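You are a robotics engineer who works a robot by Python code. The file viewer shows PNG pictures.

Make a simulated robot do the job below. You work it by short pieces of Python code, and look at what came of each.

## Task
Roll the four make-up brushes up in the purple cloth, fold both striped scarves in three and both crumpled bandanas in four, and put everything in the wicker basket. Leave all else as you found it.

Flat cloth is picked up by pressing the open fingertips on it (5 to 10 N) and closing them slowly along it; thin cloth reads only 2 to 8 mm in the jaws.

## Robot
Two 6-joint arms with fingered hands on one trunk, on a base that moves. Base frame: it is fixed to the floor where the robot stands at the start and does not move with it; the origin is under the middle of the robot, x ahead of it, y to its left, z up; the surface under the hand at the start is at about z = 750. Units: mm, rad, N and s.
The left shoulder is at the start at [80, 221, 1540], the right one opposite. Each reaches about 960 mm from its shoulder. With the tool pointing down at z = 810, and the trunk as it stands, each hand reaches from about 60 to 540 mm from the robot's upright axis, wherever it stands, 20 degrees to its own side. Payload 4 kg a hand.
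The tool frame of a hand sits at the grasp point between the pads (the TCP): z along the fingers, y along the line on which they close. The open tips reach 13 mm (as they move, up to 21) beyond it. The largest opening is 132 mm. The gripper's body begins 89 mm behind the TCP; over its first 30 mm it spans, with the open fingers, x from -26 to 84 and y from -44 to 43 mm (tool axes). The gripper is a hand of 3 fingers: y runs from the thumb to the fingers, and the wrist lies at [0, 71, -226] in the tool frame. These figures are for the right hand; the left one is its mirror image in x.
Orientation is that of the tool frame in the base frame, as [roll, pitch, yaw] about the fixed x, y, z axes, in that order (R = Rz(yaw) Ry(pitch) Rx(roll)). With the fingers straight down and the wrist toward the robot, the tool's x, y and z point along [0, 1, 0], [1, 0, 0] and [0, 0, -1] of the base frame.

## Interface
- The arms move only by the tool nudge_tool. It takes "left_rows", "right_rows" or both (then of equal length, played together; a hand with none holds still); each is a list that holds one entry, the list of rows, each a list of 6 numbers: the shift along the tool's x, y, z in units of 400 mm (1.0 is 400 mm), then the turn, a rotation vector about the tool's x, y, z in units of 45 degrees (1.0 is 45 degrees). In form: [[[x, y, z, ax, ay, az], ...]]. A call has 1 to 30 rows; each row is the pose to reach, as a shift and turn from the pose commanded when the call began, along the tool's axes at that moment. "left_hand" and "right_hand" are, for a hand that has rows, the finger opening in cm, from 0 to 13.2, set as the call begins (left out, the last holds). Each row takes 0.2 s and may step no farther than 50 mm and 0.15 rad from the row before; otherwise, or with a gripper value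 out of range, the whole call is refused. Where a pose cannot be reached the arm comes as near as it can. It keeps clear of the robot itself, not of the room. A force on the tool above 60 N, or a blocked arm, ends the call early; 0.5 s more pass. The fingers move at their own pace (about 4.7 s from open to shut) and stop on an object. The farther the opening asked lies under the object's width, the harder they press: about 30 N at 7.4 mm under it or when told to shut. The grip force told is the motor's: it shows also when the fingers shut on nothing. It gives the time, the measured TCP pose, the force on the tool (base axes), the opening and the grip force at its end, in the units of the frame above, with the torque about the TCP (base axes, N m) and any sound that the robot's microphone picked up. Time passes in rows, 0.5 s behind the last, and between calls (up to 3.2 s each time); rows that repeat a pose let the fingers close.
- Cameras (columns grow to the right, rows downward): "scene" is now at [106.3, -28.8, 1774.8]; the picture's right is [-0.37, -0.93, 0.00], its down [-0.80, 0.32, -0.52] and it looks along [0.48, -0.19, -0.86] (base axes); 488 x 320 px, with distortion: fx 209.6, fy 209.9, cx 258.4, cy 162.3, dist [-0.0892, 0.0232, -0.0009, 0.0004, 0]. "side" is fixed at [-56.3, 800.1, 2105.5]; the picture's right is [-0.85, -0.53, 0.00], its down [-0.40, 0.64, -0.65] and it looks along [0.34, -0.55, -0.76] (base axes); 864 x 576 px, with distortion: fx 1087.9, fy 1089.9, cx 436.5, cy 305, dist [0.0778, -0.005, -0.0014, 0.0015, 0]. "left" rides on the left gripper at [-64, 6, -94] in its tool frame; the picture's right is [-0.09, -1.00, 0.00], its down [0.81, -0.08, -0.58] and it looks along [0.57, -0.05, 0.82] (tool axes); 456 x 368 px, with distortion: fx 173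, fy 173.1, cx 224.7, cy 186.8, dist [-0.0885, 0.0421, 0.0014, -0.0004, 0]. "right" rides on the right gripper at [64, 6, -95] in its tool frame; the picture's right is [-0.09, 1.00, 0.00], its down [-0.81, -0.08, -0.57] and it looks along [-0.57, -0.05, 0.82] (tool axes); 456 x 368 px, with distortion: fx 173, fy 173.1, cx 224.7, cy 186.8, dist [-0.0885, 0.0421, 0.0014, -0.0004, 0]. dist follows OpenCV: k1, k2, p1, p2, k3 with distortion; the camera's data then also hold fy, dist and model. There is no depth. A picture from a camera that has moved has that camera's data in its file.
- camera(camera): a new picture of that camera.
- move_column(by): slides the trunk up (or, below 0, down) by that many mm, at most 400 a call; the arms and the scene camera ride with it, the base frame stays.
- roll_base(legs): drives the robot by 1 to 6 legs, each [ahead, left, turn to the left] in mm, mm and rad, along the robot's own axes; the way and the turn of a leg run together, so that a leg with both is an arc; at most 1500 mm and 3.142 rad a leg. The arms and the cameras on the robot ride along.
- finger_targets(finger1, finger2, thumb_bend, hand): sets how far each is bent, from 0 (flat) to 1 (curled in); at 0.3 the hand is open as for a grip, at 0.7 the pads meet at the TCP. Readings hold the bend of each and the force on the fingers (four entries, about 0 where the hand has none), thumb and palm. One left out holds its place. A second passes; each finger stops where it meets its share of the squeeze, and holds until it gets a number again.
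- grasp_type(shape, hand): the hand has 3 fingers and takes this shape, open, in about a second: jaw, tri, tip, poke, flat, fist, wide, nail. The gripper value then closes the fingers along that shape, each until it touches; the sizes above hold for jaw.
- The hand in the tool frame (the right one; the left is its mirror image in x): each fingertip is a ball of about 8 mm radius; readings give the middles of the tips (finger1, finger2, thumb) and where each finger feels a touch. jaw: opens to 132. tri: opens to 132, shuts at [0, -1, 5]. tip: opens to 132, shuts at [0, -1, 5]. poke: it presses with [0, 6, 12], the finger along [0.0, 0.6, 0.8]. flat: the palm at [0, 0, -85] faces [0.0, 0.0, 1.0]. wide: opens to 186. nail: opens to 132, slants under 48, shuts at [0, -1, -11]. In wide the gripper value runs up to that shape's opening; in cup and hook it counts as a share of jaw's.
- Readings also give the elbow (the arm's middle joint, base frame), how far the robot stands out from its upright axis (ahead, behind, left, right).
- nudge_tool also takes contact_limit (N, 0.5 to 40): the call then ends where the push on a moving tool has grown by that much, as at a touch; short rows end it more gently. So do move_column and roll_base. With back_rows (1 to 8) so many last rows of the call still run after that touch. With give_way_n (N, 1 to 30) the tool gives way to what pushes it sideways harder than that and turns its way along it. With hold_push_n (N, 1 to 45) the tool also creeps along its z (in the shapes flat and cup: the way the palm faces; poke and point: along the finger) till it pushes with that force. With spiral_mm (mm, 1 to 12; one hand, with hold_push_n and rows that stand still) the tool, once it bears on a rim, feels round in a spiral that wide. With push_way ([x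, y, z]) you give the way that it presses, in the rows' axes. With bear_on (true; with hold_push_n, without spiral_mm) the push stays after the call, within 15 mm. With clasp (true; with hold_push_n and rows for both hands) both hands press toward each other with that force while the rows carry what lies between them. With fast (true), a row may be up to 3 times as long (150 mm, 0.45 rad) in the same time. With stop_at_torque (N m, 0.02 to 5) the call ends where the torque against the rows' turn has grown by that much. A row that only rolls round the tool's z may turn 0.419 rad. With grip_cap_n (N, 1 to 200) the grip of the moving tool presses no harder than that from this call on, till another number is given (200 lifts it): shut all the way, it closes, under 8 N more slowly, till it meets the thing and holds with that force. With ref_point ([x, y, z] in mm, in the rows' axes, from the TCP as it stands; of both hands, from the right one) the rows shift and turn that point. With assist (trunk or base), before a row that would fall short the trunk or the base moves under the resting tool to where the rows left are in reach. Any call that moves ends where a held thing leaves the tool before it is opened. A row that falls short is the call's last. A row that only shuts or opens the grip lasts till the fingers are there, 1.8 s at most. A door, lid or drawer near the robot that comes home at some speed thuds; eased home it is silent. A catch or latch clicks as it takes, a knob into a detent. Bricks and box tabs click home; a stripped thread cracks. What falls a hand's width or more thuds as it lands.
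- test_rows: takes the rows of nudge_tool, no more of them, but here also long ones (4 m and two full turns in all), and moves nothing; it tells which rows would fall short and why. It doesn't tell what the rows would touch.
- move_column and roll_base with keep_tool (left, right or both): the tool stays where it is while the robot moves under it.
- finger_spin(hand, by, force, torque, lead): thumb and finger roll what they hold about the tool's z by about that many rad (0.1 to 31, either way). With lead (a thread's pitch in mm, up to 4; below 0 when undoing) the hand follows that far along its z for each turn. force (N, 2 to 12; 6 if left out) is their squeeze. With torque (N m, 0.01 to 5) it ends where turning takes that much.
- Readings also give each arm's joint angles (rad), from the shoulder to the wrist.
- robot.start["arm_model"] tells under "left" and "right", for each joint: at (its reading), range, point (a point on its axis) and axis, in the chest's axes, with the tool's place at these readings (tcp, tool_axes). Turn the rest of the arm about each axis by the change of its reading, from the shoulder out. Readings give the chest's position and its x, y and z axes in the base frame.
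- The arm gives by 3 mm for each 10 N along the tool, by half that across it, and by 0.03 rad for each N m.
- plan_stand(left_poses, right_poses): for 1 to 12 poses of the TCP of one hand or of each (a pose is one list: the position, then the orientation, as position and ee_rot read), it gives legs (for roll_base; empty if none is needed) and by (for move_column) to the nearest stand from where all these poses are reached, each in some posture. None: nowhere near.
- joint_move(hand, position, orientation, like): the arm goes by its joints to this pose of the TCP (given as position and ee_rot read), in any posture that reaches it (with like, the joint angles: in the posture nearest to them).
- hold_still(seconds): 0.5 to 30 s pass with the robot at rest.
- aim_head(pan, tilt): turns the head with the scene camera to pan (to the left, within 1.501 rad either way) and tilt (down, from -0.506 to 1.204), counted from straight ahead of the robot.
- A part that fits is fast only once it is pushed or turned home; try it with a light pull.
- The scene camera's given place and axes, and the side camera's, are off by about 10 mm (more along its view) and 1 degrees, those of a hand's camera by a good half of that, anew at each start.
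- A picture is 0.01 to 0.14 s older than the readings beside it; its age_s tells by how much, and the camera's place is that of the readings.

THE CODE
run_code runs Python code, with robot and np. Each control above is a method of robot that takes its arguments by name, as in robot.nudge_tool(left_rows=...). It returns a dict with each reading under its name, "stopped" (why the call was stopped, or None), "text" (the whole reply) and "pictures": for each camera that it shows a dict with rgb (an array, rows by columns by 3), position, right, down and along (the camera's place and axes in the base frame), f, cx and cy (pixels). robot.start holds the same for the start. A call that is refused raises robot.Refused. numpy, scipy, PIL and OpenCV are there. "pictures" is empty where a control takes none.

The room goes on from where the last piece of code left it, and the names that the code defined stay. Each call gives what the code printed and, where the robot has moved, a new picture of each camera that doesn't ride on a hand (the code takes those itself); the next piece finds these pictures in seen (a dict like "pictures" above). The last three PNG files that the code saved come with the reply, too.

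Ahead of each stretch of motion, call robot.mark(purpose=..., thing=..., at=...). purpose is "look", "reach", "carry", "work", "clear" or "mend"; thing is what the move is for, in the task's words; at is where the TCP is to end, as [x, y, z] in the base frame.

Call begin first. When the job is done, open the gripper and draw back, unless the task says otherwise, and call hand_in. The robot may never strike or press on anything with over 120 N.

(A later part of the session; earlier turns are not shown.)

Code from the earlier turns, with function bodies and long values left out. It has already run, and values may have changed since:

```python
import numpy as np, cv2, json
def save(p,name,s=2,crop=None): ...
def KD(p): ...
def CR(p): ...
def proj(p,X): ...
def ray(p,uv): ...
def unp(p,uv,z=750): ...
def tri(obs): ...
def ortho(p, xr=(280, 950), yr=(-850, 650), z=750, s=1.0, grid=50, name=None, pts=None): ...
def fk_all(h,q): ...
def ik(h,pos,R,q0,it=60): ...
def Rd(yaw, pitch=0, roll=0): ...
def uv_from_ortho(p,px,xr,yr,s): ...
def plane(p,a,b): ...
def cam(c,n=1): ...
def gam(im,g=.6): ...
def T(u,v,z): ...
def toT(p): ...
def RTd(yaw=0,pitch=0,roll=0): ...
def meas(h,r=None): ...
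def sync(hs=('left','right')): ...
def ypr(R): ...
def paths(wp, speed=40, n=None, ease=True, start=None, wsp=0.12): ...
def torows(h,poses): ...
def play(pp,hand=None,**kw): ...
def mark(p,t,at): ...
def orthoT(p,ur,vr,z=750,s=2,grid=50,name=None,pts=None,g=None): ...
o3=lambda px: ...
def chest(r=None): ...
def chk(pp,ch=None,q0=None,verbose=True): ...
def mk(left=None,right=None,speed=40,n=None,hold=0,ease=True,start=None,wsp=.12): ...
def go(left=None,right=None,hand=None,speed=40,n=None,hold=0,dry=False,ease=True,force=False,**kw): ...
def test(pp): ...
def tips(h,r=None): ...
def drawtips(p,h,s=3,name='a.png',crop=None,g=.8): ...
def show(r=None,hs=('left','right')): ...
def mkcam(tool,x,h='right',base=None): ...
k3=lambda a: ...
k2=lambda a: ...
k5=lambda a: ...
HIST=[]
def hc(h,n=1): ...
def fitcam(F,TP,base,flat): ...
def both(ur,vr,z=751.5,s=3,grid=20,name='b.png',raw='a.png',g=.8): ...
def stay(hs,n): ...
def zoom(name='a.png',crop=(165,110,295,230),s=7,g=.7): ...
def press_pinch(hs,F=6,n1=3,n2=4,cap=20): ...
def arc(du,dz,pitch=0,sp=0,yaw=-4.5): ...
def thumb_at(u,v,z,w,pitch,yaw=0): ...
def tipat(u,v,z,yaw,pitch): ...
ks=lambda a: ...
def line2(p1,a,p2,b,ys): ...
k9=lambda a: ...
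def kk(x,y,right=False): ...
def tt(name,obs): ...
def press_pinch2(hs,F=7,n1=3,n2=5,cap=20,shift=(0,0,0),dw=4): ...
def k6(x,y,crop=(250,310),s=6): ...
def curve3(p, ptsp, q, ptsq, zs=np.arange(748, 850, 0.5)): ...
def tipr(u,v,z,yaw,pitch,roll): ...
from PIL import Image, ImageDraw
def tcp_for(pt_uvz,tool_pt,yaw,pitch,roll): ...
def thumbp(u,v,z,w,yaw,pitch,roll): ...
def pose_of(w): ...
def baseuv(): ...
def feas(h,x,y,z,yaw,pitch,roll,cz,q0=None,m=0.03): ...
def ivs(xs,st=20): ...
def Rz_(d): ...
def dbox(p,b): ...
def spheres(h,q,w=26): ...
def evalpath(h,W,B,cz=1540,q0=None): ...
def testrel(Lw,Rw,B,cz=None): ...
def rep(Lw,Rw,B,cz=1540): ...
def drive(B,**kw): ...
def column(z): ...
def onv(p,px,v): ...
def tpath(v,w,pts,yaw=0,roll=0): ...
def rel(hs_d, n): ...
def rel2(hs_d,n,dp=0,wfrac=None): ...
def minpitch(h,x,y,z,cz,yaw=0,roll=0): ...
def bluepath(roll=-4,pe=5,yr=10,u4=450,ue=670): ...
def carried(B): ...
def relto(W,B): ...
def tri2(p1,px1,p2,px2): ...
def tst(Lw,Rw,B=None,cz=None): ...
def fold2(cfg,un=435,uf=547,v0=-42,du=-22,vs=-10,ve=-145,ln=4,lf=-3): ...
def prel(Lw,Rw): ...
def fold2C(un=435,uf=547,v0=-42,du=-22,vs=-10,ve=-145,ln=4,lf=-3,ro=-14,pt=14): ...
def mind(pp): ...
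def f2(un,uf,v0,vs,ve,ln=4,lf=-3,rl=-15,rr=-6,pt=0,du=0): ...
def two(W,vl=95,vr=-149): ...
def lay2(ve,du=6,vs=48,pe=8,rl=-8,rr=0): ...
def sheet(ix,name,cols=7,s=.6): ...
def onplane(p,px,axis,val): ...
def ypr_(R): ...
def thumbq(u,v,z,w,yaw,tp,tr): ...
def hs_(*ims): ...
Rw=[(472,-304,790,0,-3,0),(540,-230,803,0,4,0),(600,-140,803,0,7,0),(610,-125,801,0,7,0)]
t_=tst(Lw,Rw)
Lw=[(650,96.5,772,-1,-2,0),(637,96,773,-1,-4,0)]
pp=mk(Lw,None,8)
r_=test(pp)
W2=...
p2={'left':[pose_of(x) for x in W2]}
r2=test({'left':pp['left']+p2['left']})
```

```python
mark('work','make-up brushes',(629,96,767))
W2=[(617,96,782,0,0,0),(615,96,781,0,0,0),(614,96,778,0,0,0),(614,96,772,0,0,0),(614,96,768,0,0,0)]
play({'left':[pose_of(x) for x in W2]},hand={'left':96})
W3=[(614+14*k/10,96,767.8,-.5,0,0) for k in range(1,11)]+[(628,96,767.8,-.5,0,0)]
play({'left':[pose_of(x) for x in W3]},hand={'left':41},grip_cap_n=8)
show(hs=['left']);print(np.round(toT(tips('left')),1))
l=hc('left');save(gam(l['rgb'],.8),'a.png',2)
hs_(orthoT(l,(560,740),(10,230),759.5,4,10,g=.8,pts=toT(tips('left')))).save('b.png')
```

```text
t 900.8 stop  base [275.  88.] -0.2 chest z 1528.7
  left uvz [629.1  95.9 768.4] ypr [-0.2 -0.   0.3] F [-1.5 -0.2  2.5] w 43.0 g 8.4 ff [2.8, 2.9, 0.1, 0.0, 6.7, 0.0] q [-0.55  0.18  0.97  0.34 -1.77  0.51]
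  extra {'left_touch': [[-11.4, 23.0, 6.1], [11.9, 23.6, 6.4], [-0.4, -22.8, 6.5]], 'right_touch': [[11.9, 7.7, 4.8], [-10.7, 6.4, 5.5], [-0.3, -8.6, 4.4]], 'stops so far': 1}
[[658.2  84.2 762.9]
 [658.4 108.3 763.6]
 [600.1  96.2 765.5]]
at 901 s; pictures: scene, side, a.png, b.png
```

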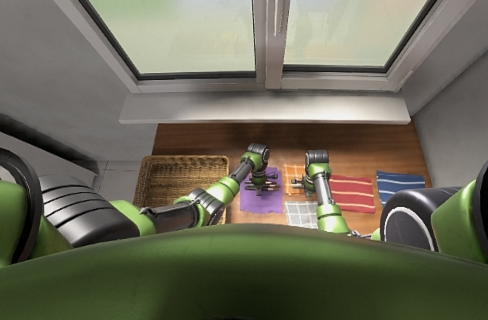

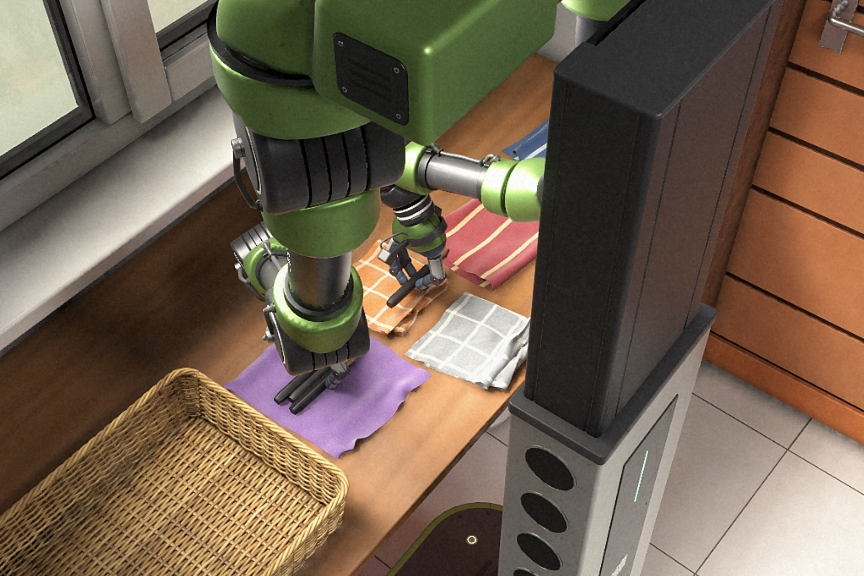

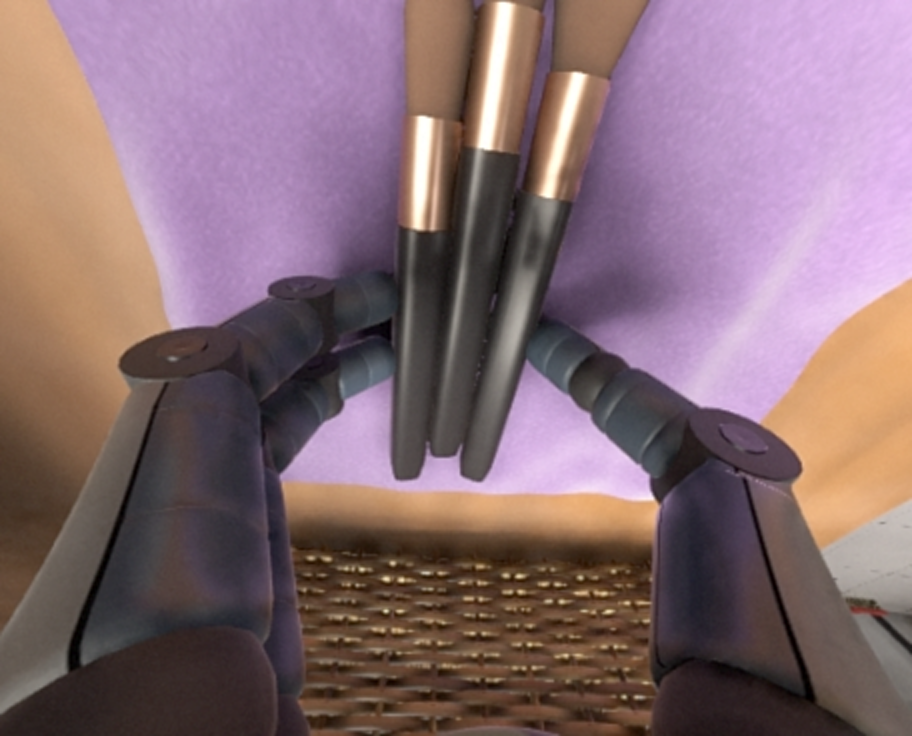

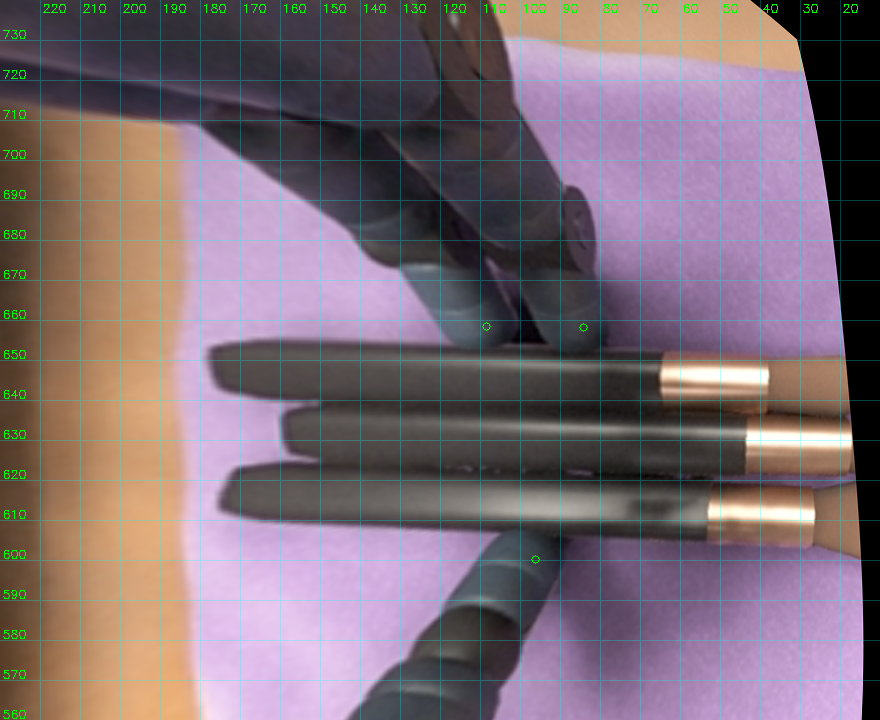

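```python
mark('clear','make-up brushes',(690,270,885))
play(mk([(628,96,770,-.5,0,0)],None,.8),hand={'left':58})
Lw=[(629,97,800,0,3,0),(660,170,860,0,12,0),(690,262,890,0,17,0),(695,272,890,0,17,0)]
Rw=[(611,-122,802,0,7,0),(620,-50,808,0,6,0),(629,80,803,-1,3,0),(630,99,792,-1,1,0)]
pp=mk(Lw,Rw,32);r_=test(pp);print(mind(pp));t_=tst(Lw,Rw);print(t_)
```

```text
test 11 rows: ['every row is in reach']
[58 54 57 64 69 71 71 70 68 66 64]
['every row is in reach']
at 903 s; pictures: scene, side
```

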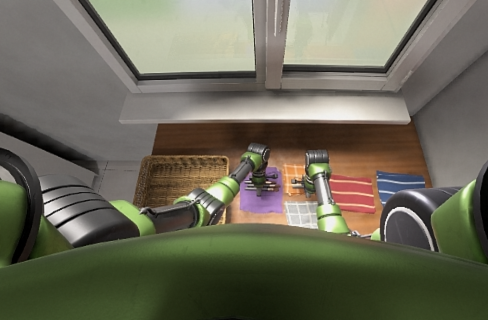

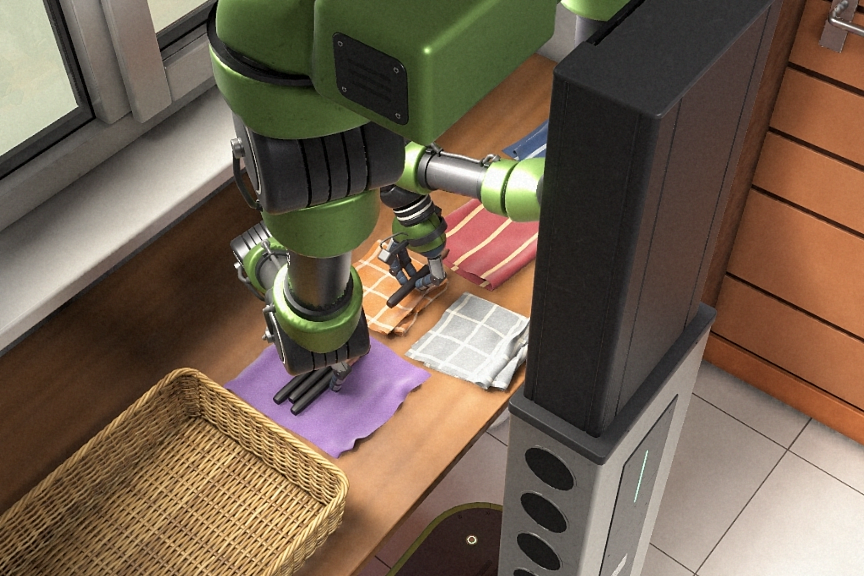

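```python
mark('carry','make-up brushes',(630,99,782))
play(pp,hand={'left':32})
show()
r=hc('right');save(gam(r['rgb'],.8),'a.png',2)
hs_(orthoT(r,(560,740),(-30,190),759.5,4,10,g=.8,pts=toT(tips('right')))).save('b.png')
```

```text
t 905.7 stop  base [275.  88.] -0.2 chest z 1528.7
  left uvz [695.7 273.1 890.5] ypr [ 0.3 17.1  0.3] F [-1.7 -1.   0.7] w 30.0 g 0.1 ff [0.0, 0.0, 0.1, 0.0, 0.1, 0.1] q [-0.1  -0.1   1.71  0.04 -2.01  0.11]
  right uvz [629.   99.1 791.6] ypr [-0.7  1.2 -0.2] F [-1.   0.  -0.4] w 10.1 g 12.3 ff [5.6, 5.8, 0.0, 0.0, 11.4, 0.0] q [-0.6   0.17  1.08  0.38 -1.8   0.6 ]
  extra {'right_touch': [[12.3, 6.9, 4.9], [-10.4, 6.0, 6.3], [0.0, -7.2, 5.5]], 'stops so far': 1}
at 906 s; pictures: scene, side, a.png, b.png
```

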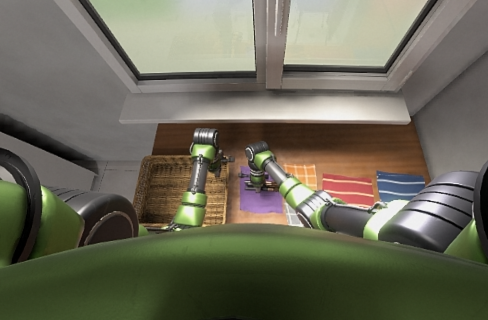

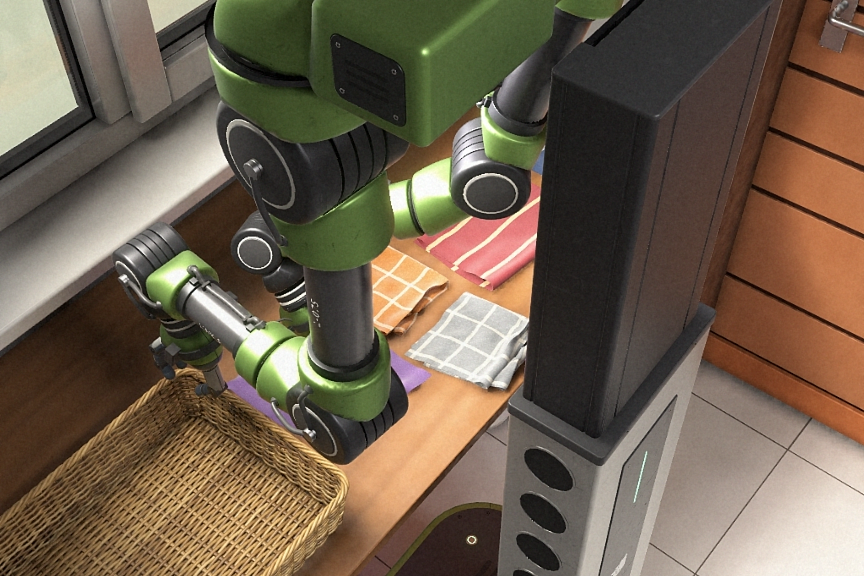

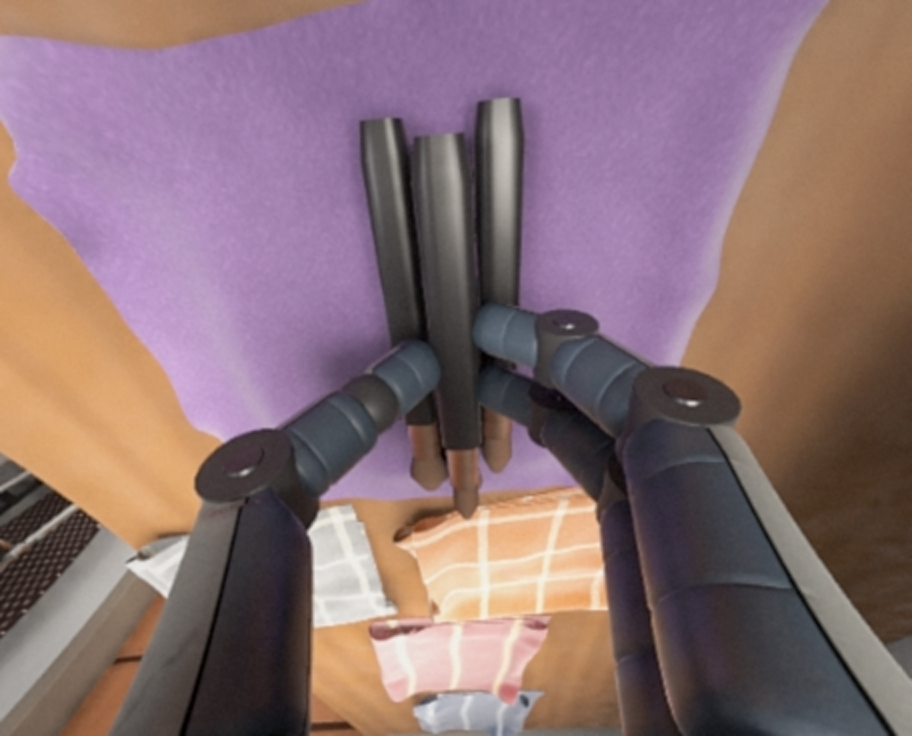

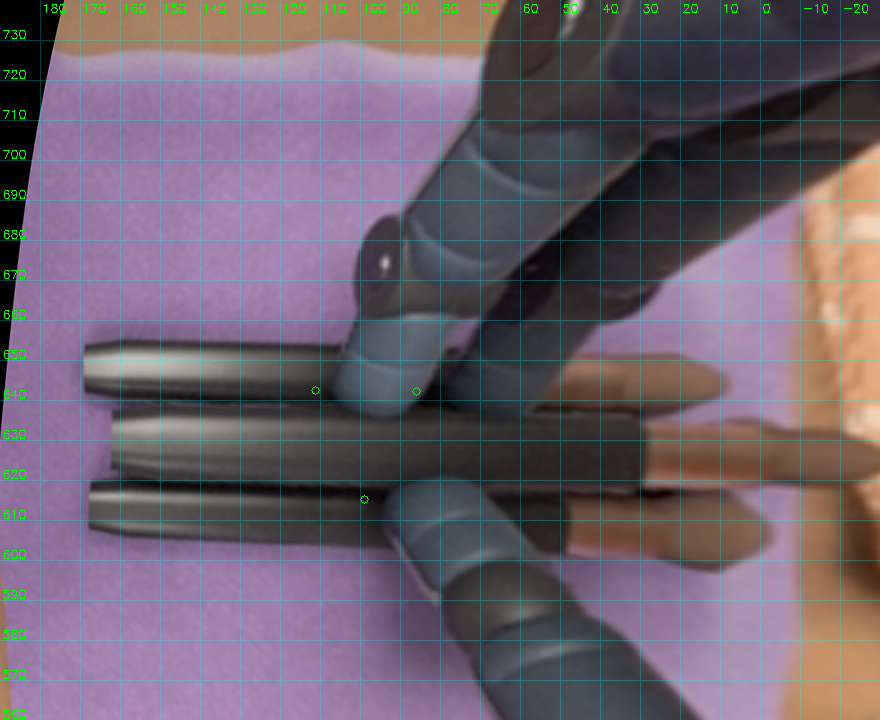

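```python
play(mk(None,[(631.5,99,781.5,-1.3,0.3,0)],4))
show(hs=['right'])
play(mk(None,[(631.5,99,783,-1.3,0.3,0)],.5),hand={'right':32})
show(hs=['right'])
r=hc('right');save(gam(r['rgb'],.8),'a.png',2)
```

```text
t 907.1 stop  base [275.  88.] -0.2 chest z 1528.7
  right uvz [630.9  99.2 781.6] ypr [-1.2  0.6 -0.1] F [-1.3 -0.2  0.1] w 10.1 g 12.1 ff [5.6, 5.7, 0.0, 0.0, 11.4, 0.1] q [-0.6   0.19  1.    0.38 -1.77  0.59]
  extra {'right_touch': [[11.1, 7.2, 5.1], [-10.8, 5.2, 6.7], [0.4, -7.7, 4.6]], 'stops so far': 1}
t 909.1 stop  base [275.  88.] -0.2 chest z 1528.7
  right uvz [630.8  99.7 782.1] ypr [-1.2  0.6 -0.1] F [-1.8 -0.1  0.4] w 31.3 g 0.0 ff [0.1, 0.2, 0.0, 0.0, 0.1, 0.0] q [-0.6   0.19  1.01  0.38 -1.78  0.59]
  extra {'stops so far': 1}
at 909 s; pictures: scene, side, a.png
```

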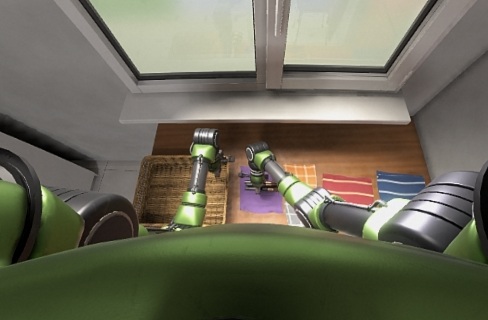

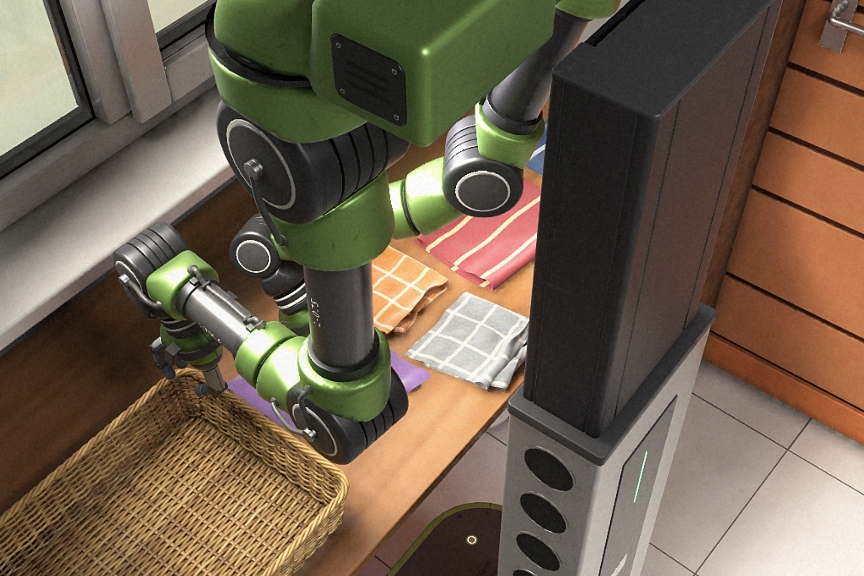

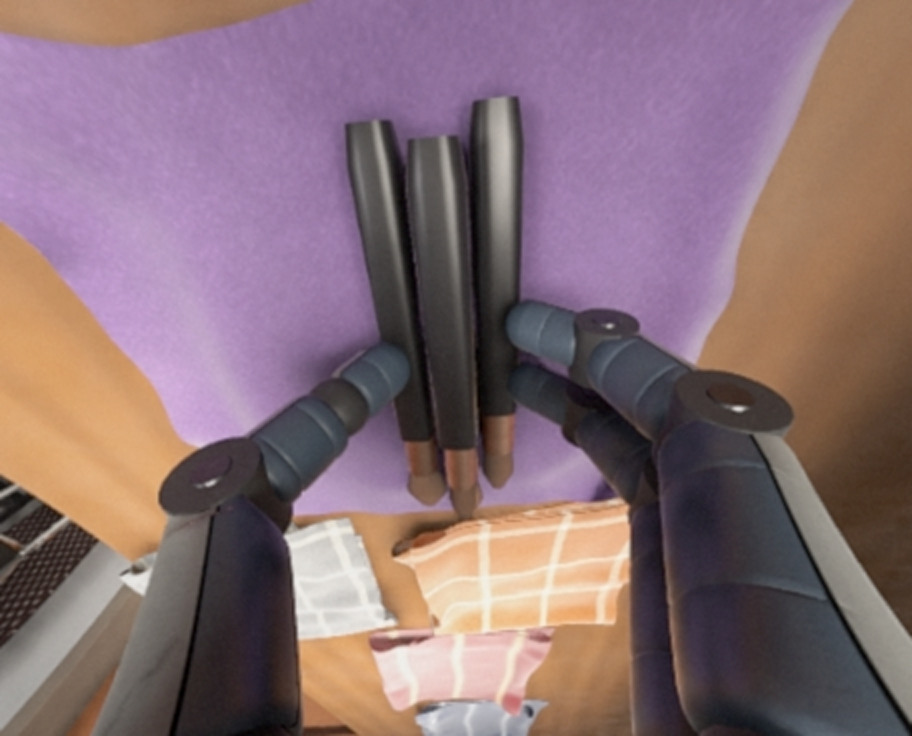

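```python
ims=[]
for i,vr in ((112,(120,230)),(113,(-50,60)),(114,(120,230)),(115,(-50,60))):
    q=HIST[i];p,R=q['tool'];tp=toT(np.array([p+R@np.array(t) for t in q['tips']]))
    print(i,np.round(toT(p),1),np.round(ypr(R),1),np.round(tp,1).tolist())
    ims.append(orthoT(q,(540,690),vr,753,4,10,g=.8,pts=tp))
hs_(*ims).save('a.png')
Image.fromarray(np.vstack([np.hstack([cv2.resize(gam(HIST[i]['rgb'],.8),None,fx=1.0,fy=1.0) for i in row]) for row in ((114,116,118,120),(115,117,119,121))])).save('b.png')
```

```text
112 [633.5 183.3 797.8] [-5.   1.2  0. ] [[651.4, 170.1, 793.9], [652.8, 193.8, 793.1], [613.9, 185.1, 794.1]]
113 [ 6.182e+02 -5.000e-01  7.952e+02] [-4.   1.2 -0.1] [[638.1, 10.0, 791.2], [635.4, -14.0, 790.9], [599.3, 1.0, 790.8]]
114 [633.7 177.3 762.8] [-6.   0.1 -0. ] [[631.5, 165.8, 759.4], [633.8, 188.9, 759.5], [623.0, 178.9, 760.8]]
115 [613.6  -0.9 764.2] [-4.   0.1  0.4] [[617.3, 10.6, 759.3], [614.9, -12.4, 759.2], [608.9, -0.0, 761.1]]
at 909 s; pictures: a.png, b.png
```

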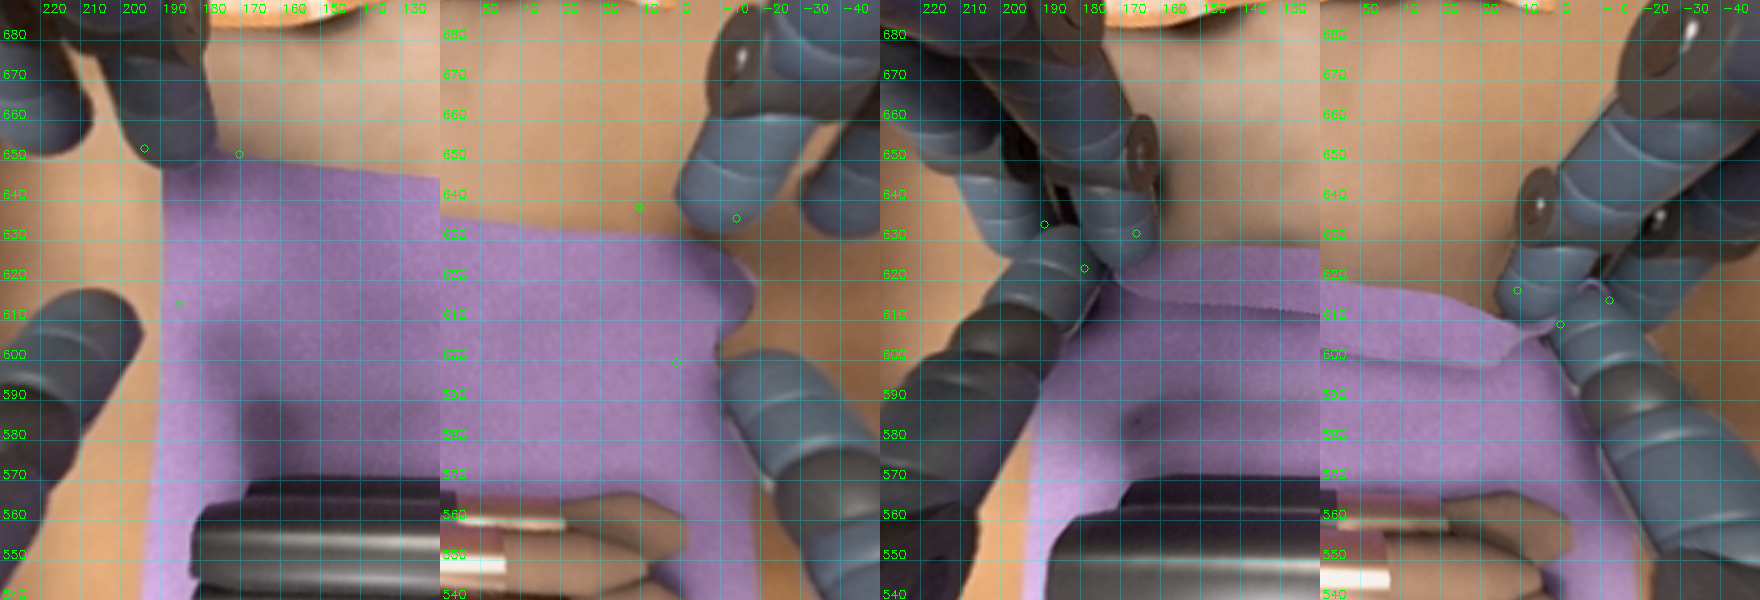

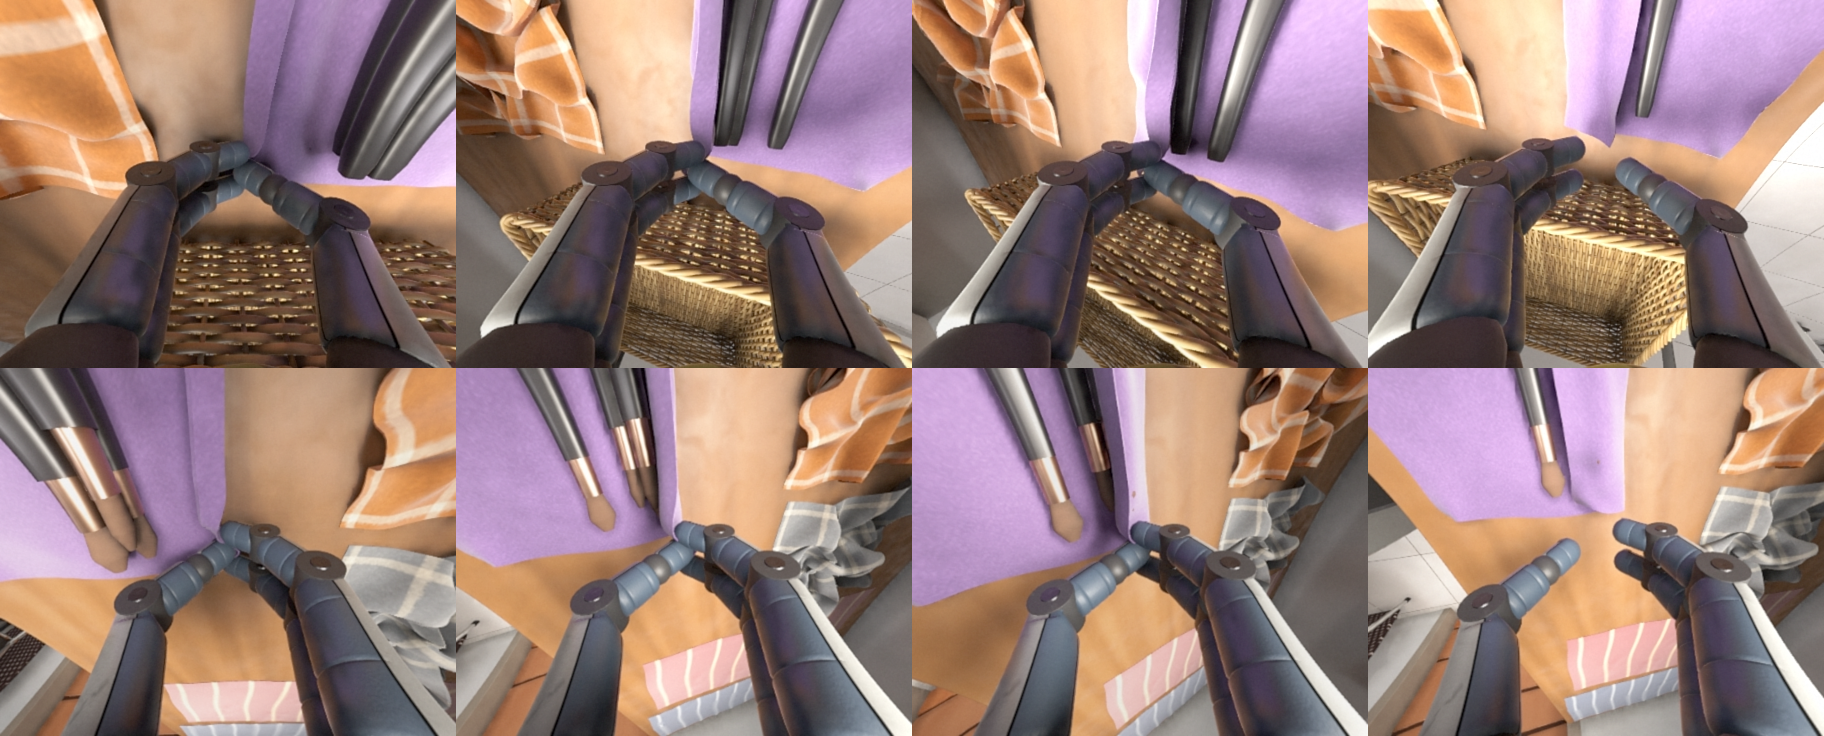

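```python
Lw=[(697,255,885,0,16,0),(703,195,850,0,11,0),(710,189,805,0,3,0),(711,189,785,0,1,0)]
Rw=[(633,99,805,-1,3,0),(660,30,812,0,5,0),(700,7,803,0,3,0),(705,6,785,0,1,0)]
pp=mk(Lw,Rw,30);r_=test(pp);print(mind(pp));print(tst(Lw+[(711,189,763,0,.5,0)],Rw+[(705,6,763,0,.5,0)]))
rep(Lw+[(711,189,763,0,.5,0)],Rw+[(705,6,763,0,.5,0)],(275,88,0),1529)
```

```text
test 7 rows: ['every row is in reach']
[53 36 31 22 15 15 15]
['every row is in reach']
  left ok 11111 mg [0.0, 0.05, 0.12, 0.18, 0.29] clear [(38, 'wr'), (22, 'wr'), (18, 'wr')]
  right ok 11111 mg [0.18, 0.11, 0.13, 0.19, 0.29] clear [(46, 'wr'), (28, 'wr'), (24, 'wr')]
at 909 s; pictures: scene, side
```

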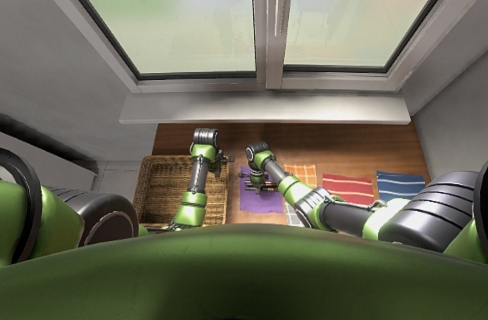

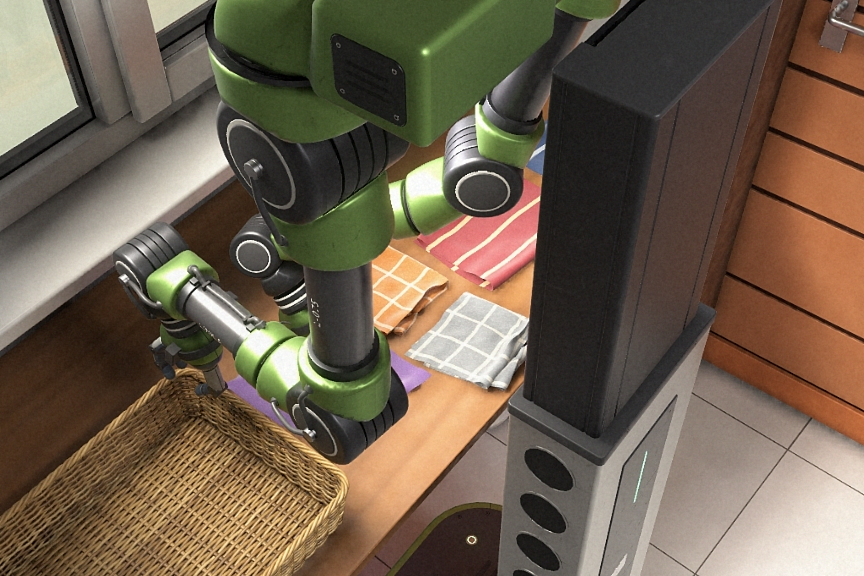

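```python
mark('reach','purple cloth',(708,98,785))
Lw=[(697,250,888,0,16,0),(703,197,868,0,13,0),(710,189,810,0,4,0),(711,189,785,0,1,0)]
Rw=[(632,99,806,-1,3,0),(660,35,814,0,5,0),(700,8,805,0,3,0),(705,6,785,0,1,0)]
pp=mk(Lw,Rw,26);r_=test(pp);print(mind(pp))
if 'every row' in r_['text']:
    play(pp,hand={'left':23,'right':23})
    show();print(np.round(toT(tips('left')),1),np.round(toT(tips('right')),1))
    both((590,760),((120,230),(-40,70)),753,5,10,g=.6)
```

```text
test 9 rows: ['every row is in reach']
[54 36 31 34 27 17 14 15 15]
t 911.5 stop  base [275.  88.] -0.2 chest z 1528.7
  left uvz [712.1 189.6 784.6] ypr [0.3 1.  0.1] F [-0.1 -0.1  0.1] w 22.3 g 0.2 ff [0.1, 0.0, 0.1, 0.0, 0.1, 0.0] q [-0.27  0.27  0.92  0.18 -1.84  0.26]
  right uvz [704.4   6.  784.6] ypr [ 0.2  1.1 -0.1] F [-1.5 -0.4  0.3] w 23.7 g 0.0 ff [0.1, 0.0, 0.0, 0.1, 0.0, 0.0] q [-0.33  0.26  0.92  0.21 -1.83  0.32]
  extra {'stops so far': 1}
[[732.  177.5 778.3]
 [731.4 201.5 780.7]
 [692.5 189.6 779.4]] [[723.4  18.  780.1]
 [723.7  -6.1 779.8]
 [684.6   6.2 779.7]]
at 912 s; pictures: scene, side, a.png, b.png
```

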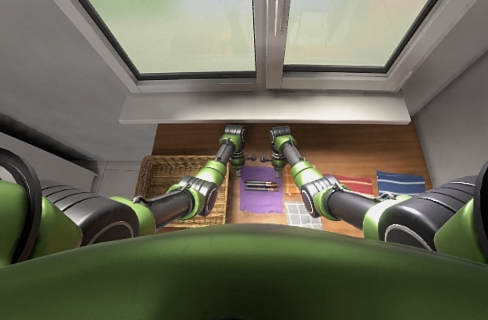

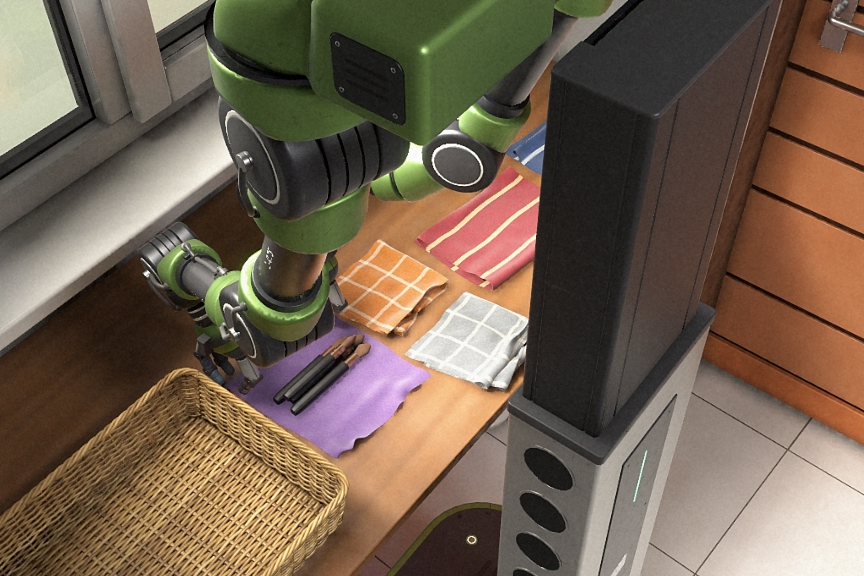

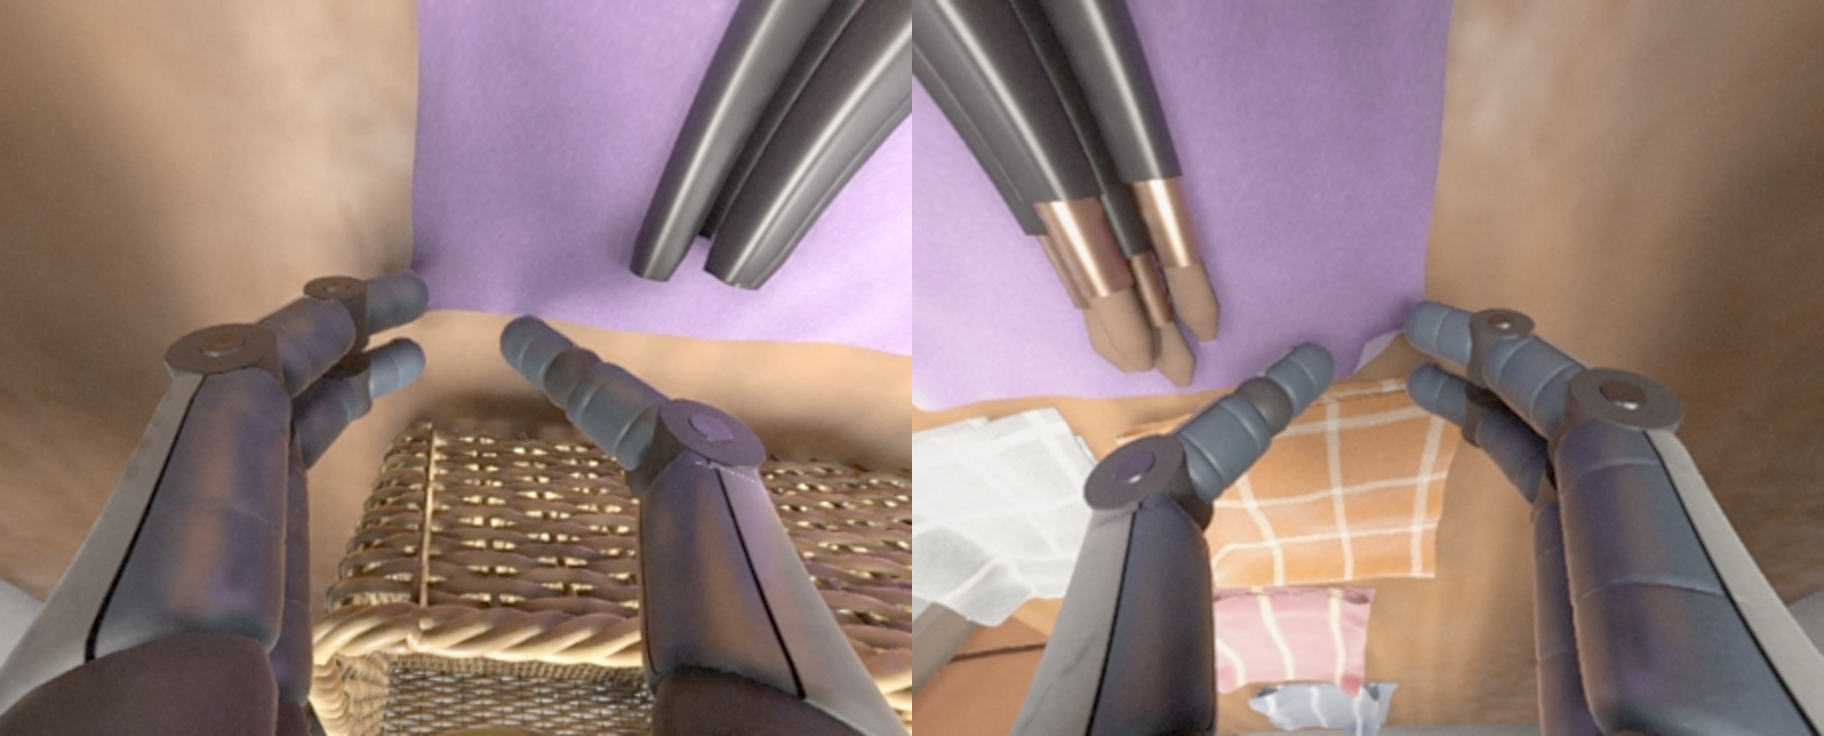

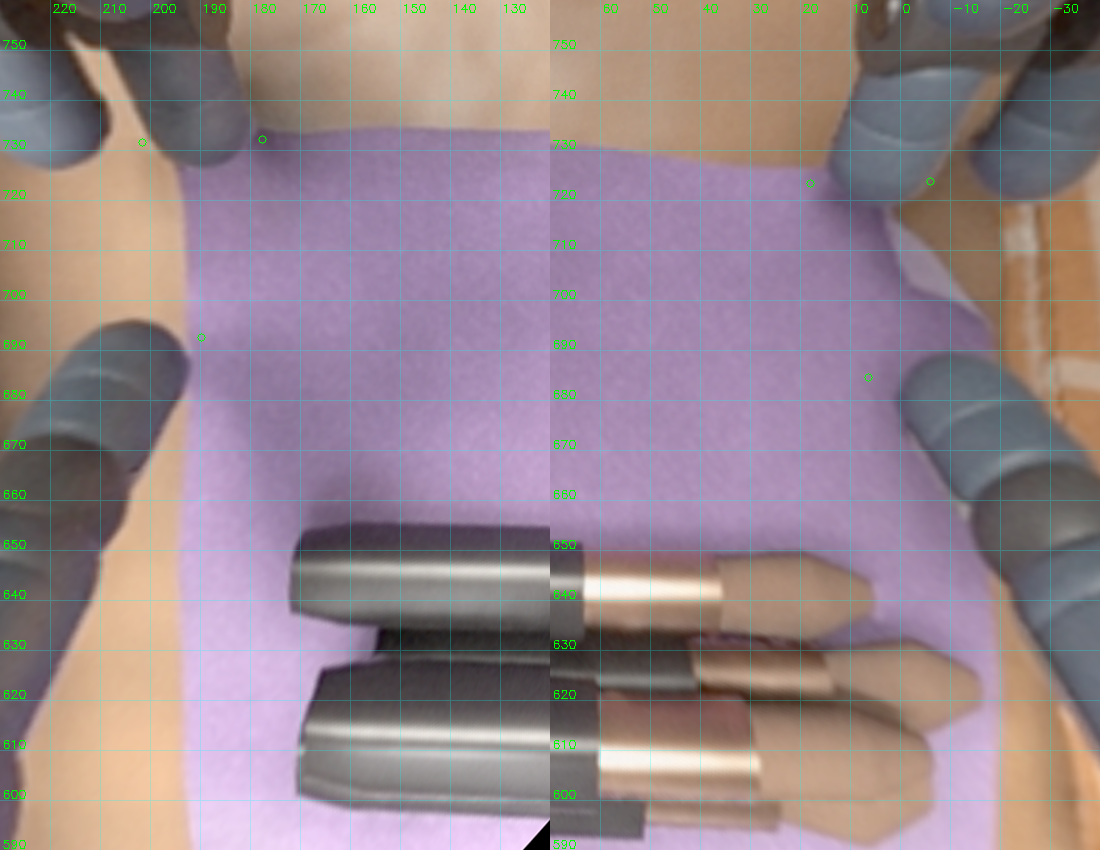

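```python
Lw=[(715,181.5,768,0,0.5,0)];Rw=[(708.5,1.5,768,0,0.5,0)]
pp=mk(Lw,Rw,8);r_=test(pp);print(mind(pp))
if 'every row' in r_['text']:
    mark('reach','purple cloth',(712,92,765))
    play(pp)
    press_pinch(['left','right'],F=7.5,n1=3,n2=6)
    both((590,760),((120,230),(-40,70)),753,5,10,g=.6)
```

```text
test 4 rows: ['every row is in reach']
[15 14 13 12]
t 917.3 stop  base [275.  88.] -0.2 chest z 1528.8
  left uvz [717.1 181.4 764. ] ypr [0.2 0.5 0. ] F [-0.2 -1.1  7.2] w 0.0 g 20.3 ff [0.1, 0.1, 0.0, 0.0, 0.0, 0.0] q [-0.28  0.36  0.7   0.18 -1.72  0.25]
  right uvz [708.8   2.2 762.6] ypr [ 0.2  0.4 -0.1] F [-2.2 -1.1  7.2] w 3.4 g 19.5 ff [0.0, 0.0, 0.1, 0.0, 0.0, 0.1] q [-0.32  0.35  0.71  0.2  -1.72  0.28]
  extra {'left_mean force': [-0.39, -1.26, 7.5], 'right_mean force': [-2.12, -0.77, 6.9], 'stops so far': 1}
at 917 s; pictures: scene, side, a.png, b.png
```

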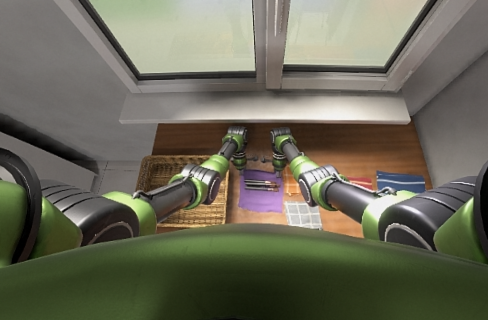

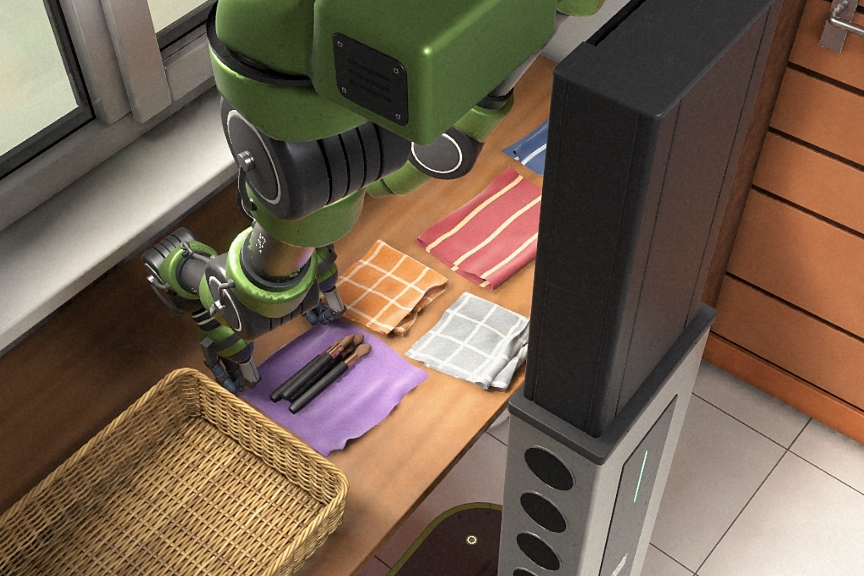

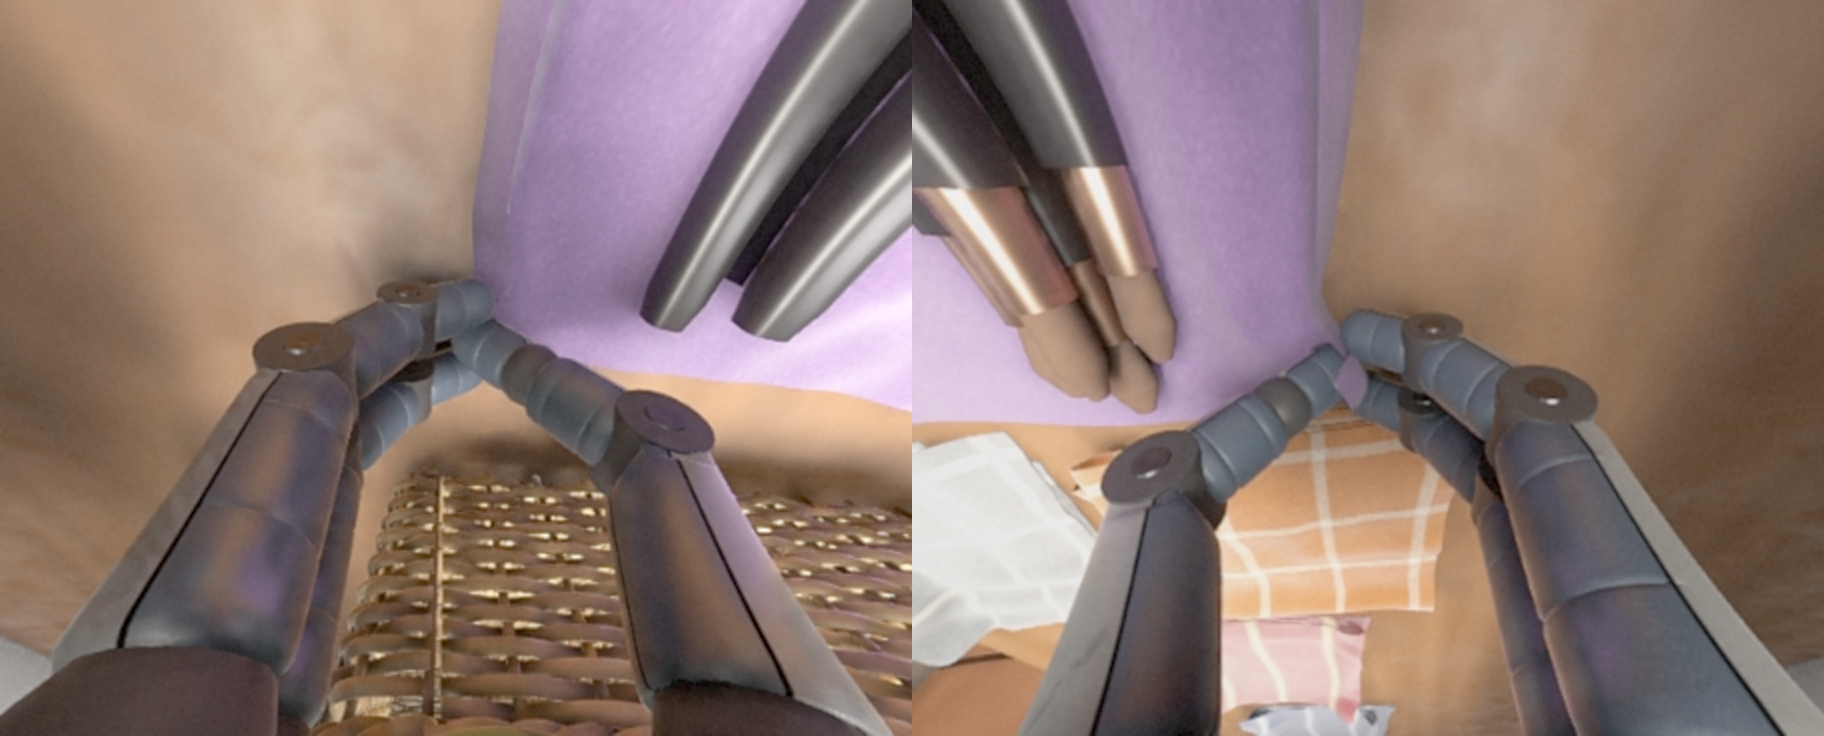

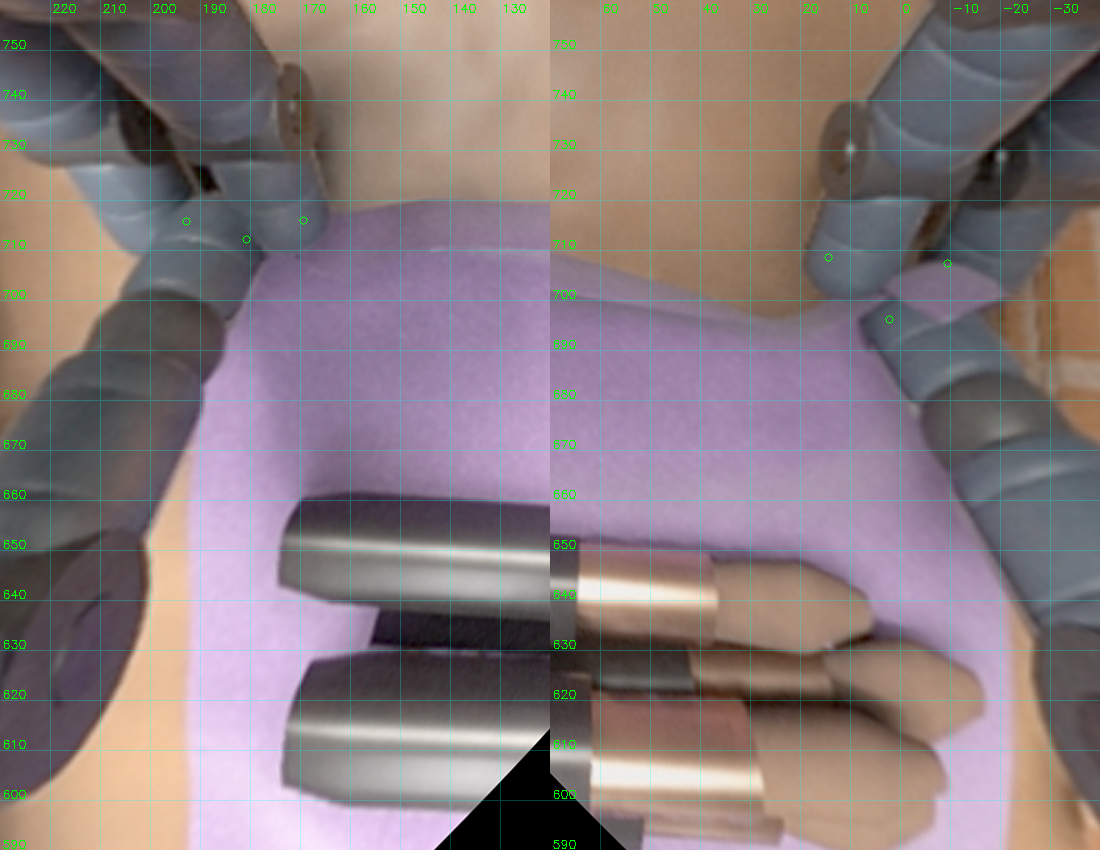

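```python
mark('work','purple cloth',(680,92,793))
Lw=[(711,181.5,777,0,1,0),(683,182,793,0,3,0)];Rw=[(703,1.5,777,0,1,0),(676,1.5,793,0,3,0)]
pp=mk(Lw,Rw,9);r_=test(pp)
if 'every row' in r_['text']:
    play(pp);show()
    both(None,None,g=.7)
    ps=cam('side',2);save(gam(ps['rgb'],.8),'b.png',5,(200,280,440,470))
```

```text
test 8 rows: ['every row is in reach']
t 919.5 stop  base [275.  88.] -0.2 chest z 1528.7
  left uvz [682.1 182.7 792.8] ypr [0.1 2.7 0. ] F [-0.6 -0.4  0. ] w 0.0 g 2.9 ff [0.1, 0.0, 0.0, 0.0, 0.1, 0.0] q [-0.31  0.14  1.12  0.19 -1.88  0.31]
  right uvz [676.2   1.3 791.9] ypr [-0.1  3.  -0.1] F [-0.7  0.5 -0.3] w 3.1 g 19.8 ff [0.1, 0.1, 0.0, 0.1, 0.1, 0.1] q [-0.35  0.13  1.13  0.22 -1.87  0.35]
  extra {'stops so far': 1}
at 920 s; pictures: scene, side, a.png, b.png
```

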